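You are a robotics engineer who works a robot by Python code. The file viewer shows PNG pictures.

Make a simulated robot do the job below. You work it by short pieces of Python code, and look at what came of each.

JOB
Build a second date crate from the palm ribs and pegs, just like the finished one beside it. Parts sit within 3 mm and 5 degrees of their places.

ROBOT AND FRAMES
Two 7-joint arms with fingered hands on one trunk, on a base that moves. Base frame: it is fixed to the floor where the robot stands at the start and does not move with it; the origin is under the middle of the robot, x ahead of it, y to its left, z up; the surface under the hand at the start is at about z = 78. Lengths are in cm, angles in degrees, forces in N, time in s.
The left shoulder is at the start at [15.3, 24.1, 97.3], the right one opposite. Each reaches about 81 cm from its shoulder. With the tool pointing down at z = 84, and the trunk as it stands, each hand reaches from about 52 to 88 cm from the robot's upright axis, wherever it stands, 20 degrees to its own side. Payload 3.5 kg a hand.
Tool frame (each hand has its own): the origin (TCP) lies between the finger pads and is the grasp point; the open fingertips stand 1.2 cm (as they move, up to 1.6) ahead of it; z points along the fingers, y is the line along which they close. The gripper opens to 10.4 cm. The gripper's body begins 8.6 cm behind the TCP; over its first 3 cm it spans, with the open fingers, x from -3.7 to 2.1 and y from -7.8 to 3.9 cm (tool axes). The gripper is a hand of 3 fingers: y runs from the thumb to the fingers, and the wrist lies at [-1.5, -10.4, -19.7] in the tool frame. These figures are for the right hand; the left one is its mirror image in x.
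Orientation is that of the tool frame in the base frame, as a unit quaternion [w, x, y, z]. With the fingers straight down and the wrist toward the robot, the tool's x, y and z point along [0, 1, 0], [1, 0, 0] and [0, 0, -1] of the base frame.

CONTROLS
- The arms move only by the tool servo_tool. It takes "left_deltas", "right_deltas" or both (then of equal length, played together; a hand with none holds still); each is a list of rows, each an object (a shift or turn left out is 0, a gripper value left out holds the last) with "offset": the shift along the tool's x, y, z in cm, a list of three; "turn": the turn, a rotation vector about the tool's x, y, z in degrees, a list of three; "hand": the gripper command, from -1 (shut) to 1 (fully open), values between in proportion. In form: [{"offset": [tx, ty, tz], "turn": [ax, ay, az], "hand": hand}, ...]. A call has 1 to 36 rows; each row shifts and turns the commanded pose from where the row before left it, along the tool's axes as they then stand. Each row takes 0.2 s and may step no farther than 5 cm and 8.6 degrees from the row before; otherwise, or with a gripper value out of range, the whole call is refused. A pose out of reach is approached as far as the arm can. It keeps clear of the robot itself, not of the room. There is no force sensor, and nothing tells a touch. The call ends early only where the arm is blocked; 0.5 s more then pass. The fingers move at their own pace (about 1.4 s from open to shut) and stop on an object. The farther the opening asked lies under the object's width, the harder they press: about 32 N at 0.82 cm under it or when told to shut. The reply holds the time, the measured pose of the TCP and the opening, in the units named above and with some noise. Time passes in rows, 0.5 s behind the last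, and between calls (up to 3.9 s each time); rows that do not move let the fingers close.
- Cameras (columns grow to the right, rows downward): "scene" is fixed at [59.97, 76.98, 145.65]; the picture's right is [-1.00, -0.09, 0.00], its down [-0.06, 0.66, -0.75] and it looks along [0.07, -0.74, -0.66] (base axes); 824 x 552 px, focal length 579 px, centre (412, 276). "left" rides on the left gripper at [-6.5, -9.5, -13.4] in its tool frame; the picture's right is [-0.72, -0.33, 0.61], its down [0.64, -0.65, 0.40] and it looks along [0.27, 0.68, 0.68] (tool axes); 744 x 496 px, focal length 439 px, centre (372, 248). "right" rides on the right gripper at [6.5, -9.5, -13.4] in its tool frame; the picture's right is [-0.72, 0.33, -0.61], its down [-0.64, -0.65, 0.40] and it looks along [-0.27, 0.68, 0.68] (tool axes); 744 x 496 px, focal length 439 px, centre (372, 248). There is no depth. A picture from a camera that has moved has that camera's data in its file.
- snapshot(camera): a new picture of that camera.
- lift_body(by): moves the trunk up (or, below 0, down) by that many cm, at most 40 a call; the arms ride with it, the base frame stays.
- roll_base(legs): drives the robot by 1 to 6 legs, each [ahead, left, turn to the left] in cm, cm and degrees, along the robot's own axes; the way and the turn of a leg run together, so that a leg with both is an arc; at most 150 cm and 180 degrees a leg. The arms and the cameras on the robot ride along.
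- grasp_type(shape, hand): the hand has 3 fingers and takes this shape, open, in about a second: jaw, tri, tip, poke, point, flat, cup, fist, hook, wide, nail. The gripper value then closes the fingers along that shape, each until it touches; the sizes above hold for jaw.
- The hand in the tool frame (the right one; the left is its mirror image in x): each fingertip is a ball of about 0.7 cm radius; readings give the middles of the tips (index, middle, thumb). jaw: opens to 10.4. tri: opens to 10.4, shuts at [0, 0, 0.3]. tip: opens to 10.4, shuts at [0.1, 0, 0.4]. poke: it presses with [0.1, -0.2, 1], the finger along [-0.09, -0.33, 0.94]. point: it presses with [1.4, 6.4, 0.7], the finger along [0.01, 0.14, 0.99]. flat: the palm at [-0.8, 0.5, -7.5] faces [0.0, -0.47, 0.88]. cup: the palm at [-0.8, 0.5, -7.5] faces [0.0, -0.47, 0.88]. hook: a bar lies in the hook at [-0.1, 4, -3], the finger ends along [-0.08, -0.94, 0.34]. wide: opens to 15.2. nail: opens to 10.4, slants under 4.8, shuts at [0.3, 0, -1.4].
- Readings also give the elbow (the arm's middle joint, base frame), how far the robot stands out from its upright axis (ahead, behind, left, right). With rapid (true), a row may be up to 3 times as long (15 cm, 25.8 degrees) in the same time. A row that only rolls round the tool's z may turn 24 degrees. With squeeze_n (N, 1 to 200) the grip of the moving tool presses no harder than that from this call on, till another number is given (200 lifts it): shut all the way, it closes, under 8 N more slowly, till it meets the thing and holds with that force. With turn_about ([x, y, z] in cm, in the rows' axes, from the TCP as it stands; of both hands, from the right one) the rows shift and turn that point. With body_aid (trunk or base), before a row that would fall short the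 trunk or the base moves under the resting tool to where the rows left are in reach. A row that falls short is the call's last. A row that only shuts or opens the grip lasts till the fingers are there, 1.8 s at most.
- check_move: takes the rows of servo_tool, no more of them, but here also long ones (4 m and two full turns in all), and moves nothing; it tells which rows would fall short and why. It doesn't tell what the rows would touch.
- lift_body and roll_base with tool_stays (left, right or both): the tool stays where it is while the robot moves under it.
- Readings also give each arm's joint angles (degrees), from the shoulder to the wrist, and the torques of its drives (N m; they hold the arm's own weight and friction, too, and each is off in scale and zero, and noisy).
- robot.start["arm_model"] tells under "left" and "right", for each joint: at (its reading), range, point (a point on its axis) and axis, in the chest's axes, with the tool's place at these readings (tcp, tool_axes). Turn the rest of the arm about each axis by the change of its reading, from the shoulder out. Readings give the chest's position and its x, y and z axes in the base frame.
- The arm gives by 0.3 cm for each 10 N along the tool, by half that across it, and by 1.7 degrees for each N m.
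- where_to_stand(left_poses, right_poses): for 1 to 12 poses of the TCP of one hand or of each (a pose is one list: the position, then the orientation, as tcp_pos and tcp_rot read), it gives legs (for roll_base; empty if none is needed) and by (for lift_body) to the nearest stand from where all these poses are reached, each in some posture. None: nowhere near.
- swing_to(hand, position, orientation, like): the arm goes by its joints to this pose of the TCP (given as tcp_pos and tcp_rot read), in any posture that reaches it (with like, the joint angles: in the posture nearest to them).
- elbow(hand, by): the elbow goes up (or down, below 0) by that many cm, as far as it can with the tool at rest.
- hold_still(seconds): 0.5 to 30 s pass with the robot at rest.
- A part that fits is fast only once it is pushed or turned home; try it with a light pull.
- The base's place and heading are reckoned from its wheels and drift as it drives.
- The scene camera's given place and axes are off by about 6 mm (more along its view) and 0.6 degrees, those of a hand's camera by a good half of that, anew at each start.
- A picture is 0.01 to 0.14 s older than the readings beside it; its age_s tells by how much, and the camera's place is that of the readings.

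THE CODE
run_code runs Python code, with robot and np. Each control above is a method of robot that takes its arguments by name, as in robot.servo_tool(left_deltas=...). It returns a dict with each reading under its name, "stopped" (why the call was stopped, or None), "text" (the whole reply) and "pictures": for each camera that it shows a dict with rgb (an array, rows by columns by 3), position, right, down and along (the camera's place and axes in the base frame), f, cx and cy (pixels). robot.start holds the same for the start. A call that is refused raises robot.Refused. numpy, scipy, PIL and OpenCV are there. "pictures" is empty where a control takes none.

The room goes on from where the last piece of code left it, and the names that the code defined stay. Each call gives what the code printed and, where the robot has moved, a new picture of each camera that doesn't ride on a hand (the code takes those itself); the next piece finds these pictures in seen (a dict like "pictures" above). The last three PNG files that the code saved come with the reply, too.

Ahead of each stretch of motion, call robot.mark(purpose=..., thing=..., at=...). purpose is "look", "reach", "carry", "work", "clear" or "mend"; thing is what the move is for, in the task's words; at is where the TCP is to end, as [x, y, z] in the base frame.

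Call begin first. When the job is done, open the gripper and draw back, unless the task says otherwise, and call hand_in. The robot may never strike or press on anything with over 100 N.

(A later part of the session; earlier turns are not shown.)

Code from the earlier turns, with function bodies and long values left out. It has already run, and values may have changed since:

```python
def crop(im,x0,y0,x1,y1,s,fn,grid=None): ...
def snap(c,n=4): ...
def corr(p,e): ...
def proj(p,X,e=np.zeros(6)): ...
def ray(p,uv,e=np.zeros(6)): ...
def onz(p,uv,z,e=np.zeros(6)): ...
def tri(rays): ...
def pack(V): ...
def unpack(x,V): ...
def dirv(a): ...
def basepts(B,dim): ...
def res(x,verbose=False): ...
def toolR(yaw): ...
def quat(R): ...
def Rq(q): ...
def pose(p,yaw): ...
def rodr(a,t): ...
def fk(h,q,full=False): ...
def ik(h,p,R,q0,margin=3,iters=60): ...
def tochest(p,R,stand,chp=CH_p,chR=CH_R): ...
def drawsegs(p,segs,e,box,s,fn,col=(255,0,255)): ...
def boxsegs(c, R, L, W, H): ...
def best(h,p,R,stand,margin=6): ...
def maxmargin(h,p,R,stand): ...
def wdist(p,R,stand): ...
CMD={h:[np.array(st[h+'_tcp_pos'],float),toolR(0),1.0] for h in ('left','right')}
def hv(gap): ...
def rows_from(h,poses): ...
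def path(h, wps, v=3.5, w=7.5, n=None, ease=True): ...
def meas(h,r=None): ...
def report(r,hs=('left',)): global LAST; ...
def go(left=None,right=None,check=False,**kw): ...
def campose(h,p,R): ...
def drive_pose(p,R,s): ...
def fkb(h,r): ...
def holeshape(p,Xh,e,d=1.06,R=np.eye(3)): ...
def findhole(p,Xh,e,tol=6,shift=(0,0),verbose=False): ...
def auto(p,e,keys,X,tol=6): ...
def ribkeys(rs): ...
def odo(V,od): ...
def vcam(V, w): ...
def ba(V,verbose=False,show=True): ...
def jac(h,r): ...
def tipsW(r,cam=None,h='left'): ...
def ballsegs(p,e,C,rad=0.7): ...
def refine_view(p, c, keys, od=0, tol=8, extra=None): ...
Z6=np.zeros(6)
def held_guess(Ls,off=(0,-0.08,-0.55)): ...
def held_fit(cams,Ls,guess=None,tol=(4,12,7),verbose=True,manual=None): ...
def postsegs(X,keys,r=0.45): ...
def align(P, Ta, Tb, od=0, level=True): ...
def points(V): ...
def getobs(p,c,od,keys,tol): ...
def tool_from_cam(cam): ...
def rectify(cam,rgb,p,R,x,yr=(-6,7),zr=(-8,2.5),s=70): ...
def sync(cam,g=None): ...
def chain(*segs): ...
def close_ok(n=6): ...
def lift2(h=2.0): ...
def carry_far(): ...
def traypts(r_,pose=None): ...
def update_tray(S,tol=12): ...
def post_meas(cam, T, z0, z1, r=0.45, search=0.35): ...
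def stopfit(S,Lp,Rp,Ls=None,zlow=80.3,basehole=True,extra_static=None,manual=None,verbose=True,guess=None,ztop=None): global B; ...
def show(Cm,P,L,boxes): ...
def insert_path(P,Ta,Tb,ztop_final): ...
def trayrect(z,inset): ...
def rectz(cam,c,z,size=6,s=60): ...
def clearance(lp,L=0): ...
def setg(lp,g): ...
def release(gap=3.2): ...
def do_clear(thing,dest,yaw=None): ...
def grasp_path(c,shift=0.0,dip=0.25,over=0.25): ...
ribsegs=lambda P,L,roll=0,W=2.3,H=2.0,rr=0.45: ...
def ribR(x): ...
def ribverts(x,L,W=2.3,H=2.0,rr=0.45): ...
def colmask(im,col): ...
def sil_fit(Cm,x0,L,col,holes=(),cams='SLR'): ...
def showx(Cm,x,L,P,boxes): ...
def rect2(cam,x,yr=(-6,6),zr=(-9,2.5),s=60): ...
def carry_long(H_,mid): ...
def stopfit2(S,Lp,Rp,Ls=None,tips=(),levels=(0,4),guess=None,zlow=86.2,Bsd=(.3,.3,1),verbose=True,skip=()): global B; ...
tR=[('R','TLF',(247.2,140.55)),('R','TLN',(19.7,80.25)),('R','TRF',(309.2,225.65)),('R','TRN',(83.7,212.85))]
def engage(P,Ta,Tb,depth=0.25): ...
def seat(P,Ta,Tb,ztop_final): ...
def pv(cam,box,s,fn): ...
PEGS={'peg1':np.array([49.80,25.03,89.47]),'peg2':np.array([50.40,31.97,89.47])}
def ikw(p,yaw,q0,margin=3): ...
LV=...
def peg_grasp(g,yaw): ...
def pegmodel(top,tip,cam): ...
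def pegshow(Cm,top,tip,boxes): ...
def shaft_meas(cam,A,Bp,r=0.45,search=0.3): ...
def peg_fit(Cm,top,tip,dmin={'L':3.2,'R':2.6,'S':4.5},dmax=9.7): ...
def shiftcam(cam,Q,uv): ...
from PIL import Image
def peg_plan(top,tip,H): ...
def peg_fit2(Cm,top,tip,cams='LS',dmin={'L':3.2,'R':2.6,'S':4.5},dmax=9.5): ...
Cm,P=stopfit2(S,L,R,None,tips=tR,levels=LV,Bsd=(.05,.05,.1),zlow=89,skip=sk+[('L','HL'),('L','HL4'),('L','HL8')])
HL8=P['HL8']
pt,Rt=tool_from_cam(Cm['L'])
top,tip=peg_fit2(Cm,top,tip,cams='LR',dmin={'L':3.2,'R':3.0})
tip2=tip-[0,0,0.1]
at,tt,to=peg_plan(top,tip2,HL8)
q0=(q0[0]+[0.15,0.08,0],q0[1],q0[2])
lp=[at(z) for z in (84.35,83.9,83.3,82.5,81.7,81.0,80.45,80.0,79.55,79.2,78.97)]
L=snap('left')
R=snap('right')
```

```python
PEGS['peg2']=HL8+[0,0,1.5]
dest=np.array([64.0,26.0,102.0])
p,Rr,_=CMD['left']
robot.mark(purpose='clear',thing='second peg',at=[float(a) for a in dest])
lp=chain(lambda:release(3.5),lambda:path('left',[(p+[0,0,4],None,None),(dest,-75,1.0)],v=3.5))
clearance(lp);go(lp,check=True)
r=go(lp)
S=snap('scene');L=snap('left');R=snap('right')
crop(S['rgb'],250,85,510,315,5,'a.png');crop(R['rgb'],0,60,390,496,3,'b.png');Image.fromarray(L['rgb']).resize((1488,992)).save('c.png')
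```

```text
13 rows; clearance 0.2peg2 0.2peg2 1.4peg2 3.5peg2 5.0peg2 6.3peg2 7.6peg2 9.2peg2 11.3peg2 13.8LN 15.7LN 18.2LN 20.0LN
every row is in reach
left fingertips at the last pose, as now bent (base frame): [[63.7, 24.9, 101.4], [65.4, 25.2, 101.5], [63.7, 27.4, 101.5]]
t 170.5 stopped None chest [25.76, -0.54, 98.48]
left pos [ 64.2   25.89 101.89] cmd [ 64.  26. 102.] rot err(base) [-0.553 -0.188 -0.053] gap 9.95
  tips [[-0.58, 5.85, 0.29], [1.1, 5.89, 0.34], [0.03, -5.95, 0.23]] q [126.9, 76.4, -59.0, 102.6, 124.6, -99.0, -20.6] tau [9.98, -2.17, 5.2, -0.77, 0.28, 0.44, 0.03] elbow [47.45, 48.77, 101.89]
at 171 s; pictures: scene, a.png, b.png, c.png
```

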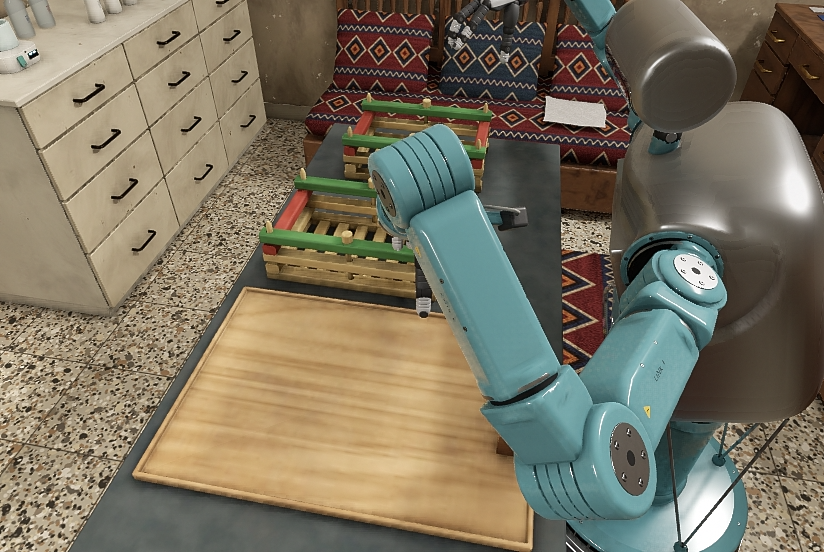

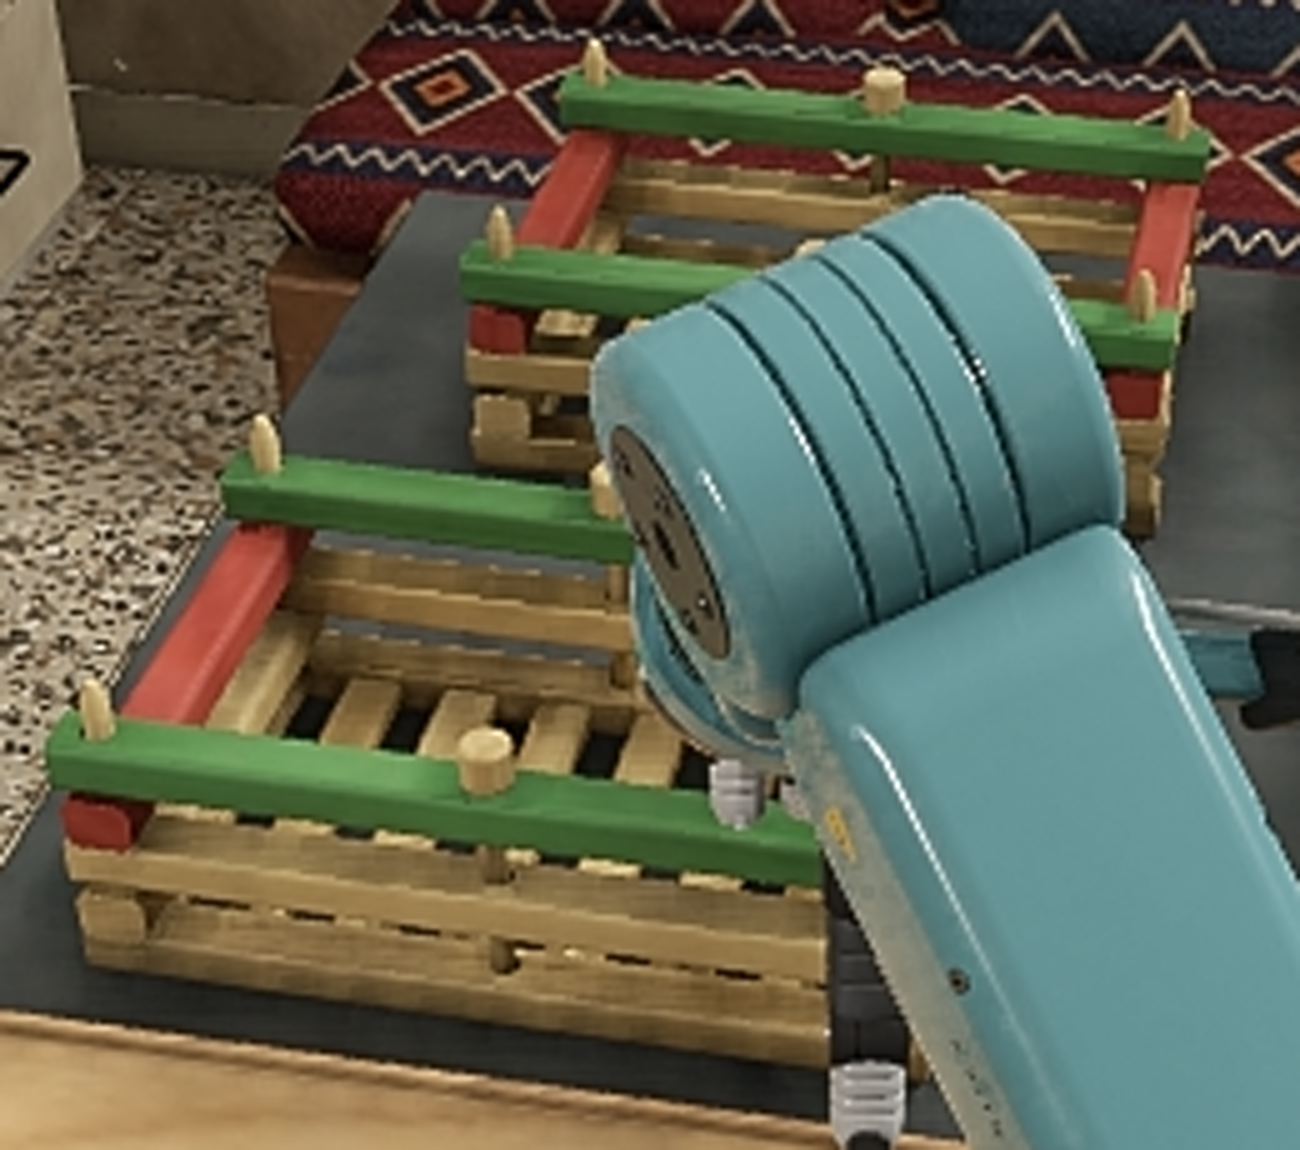

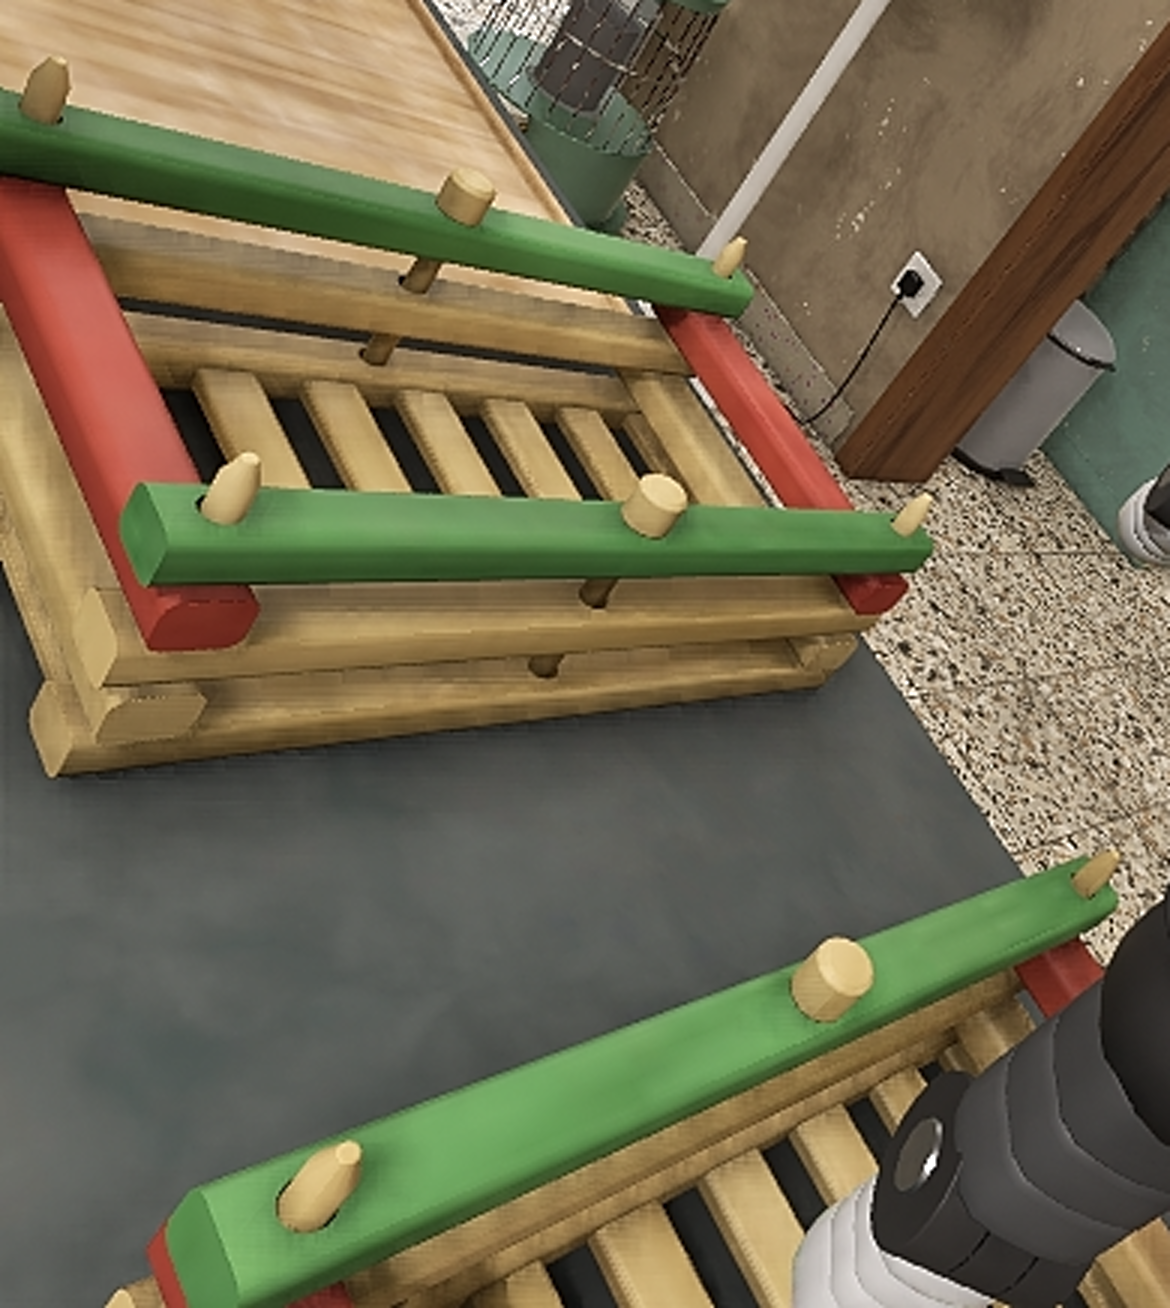

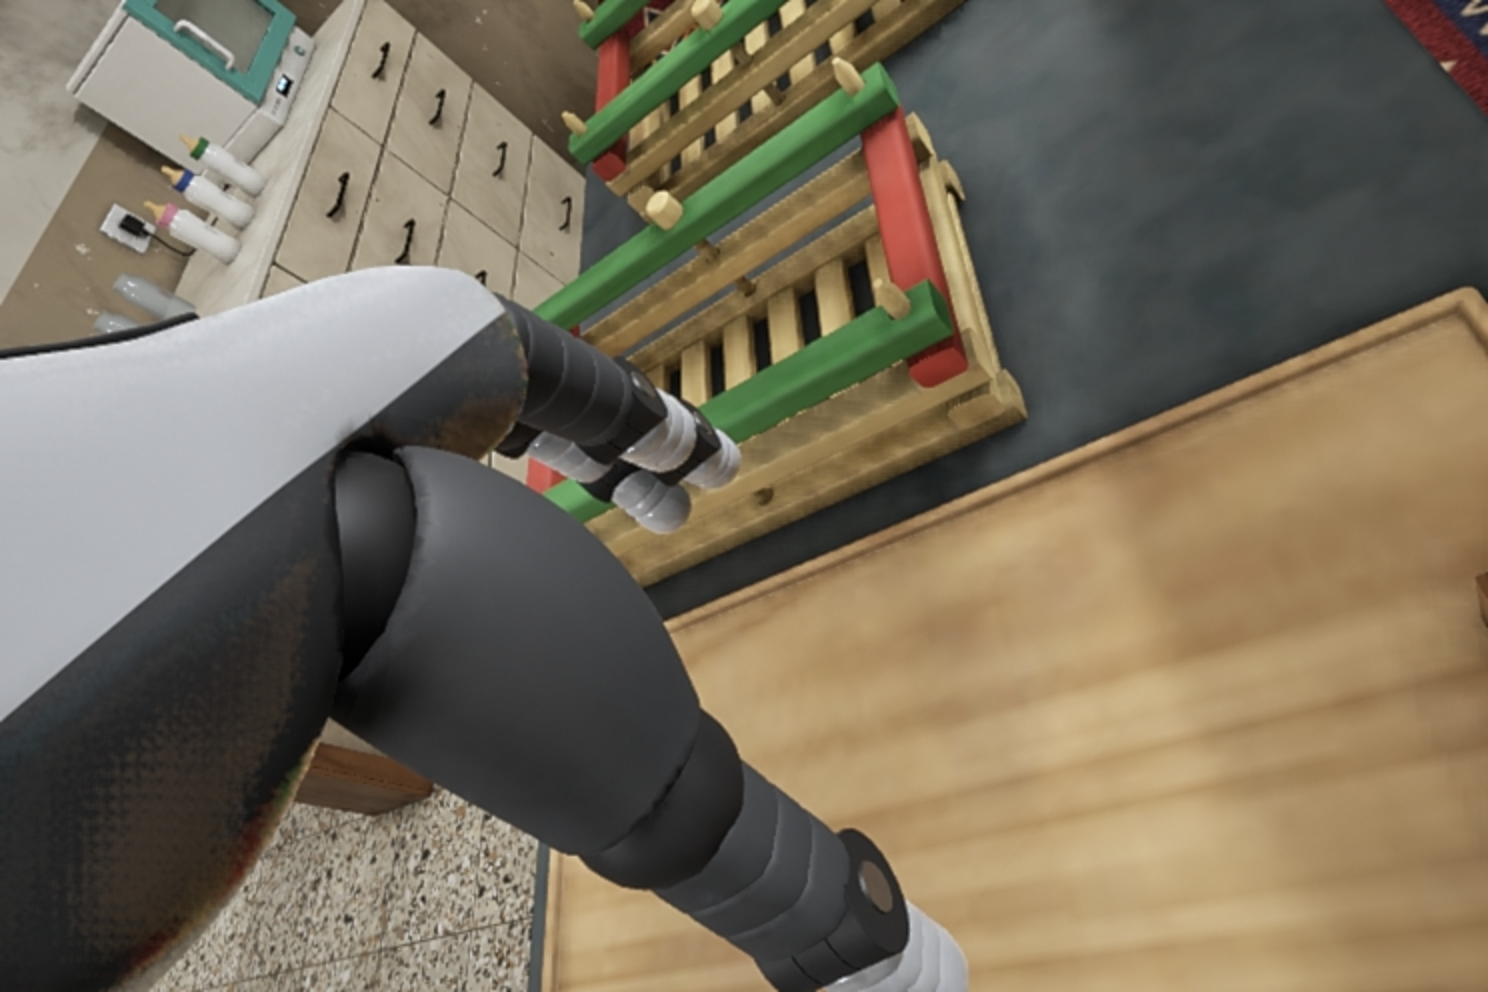

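```python
sk2=[(c,k) for c in 'LRS' for k in ['HR','HR4','HR8','HL','HL4','HL8']]
Cm,P=stopfit2(S,L,R,None,tips=tR,levels=LV,Bsd=(.05,.05,.1),zlow=89,skip=sk2)
tl=HL8+[0,0,1.5];tr=np.array([75.21,-13.42,89.458])
drawsegs(Cm['R'],pegmodel(tl,tl-[0,0,10.8],Cm['R'])+pegmodel(tr,tr-[0,0,10.8],Cm['R']),Z6,(105,105,245,295),7,'a.png')
drawsegs(Cm['S'],pegmodel(tl,tl-[0,0,10.8],Cm['S']),Z6,(320,215,380,290),14,'b.png')
rr=L['r'];print({k:rr[k] for k in rr if 'finger_gap' in k or 'tcp_pos' in k})
```

```text
R TLF [-0.12 -0.12]; R TLN [0.08 0.04]; R TRF [-0.07  0.17]; R TRN [ 0.07 -0.21]; 
nL [0. 0. 0. 0. 0. 0.] nR [ 0.067  0.092  0.073  0.109 -0.028  0.005]
base [75.999 -5.017 -5.424] d [-0.019 -0.024  0.009] sd [0.048 0.051 0.078] upper [('L', 4), ('L', 8), ('R', 4), ('R', 8)] [0. 0. 0. 0. 0. 0. 0. 0.]
{}
at 171 s; pictures: a.png, b.png
```

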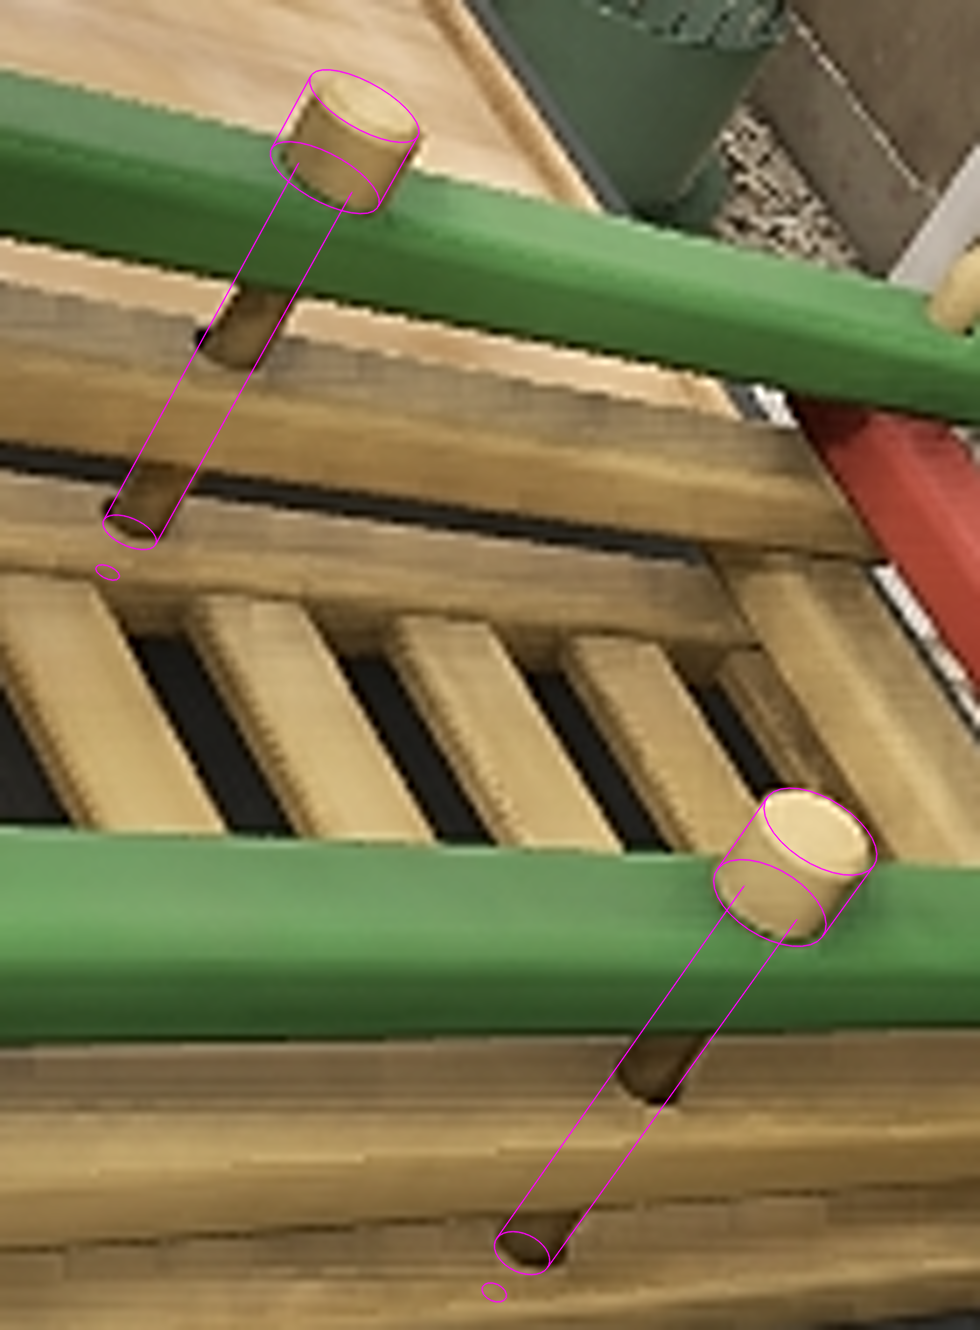

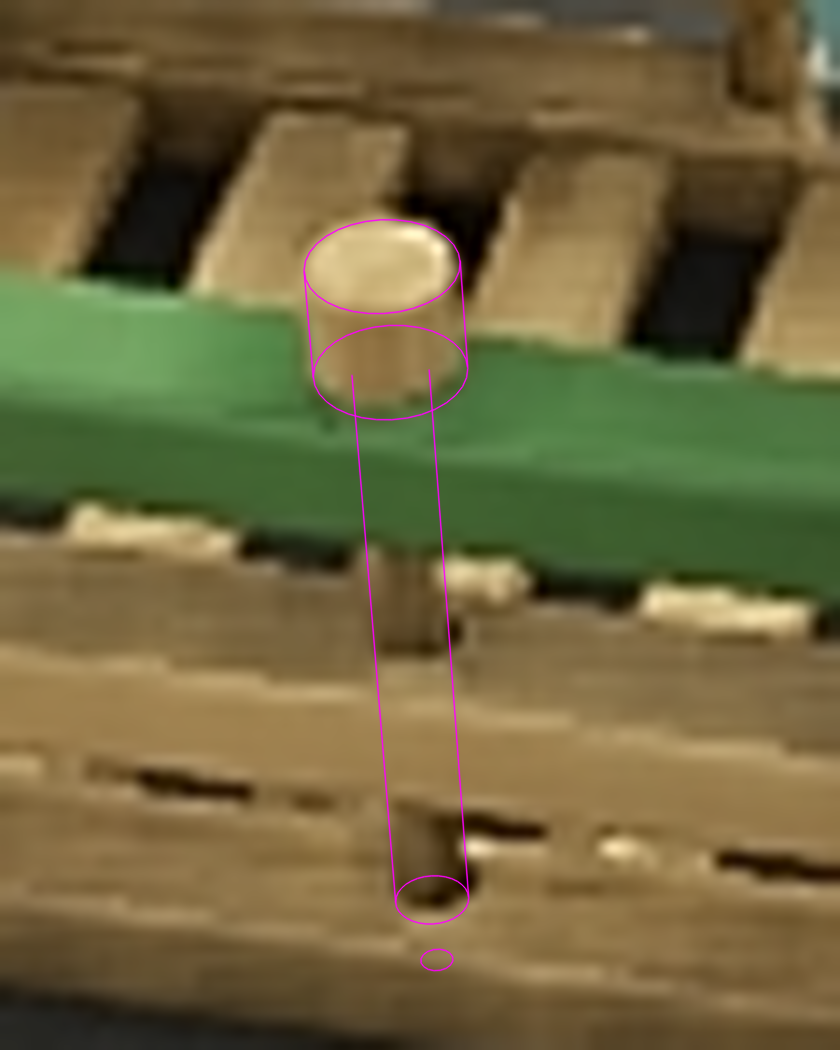

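Request:
hand_in()

```text
Handed in.
```

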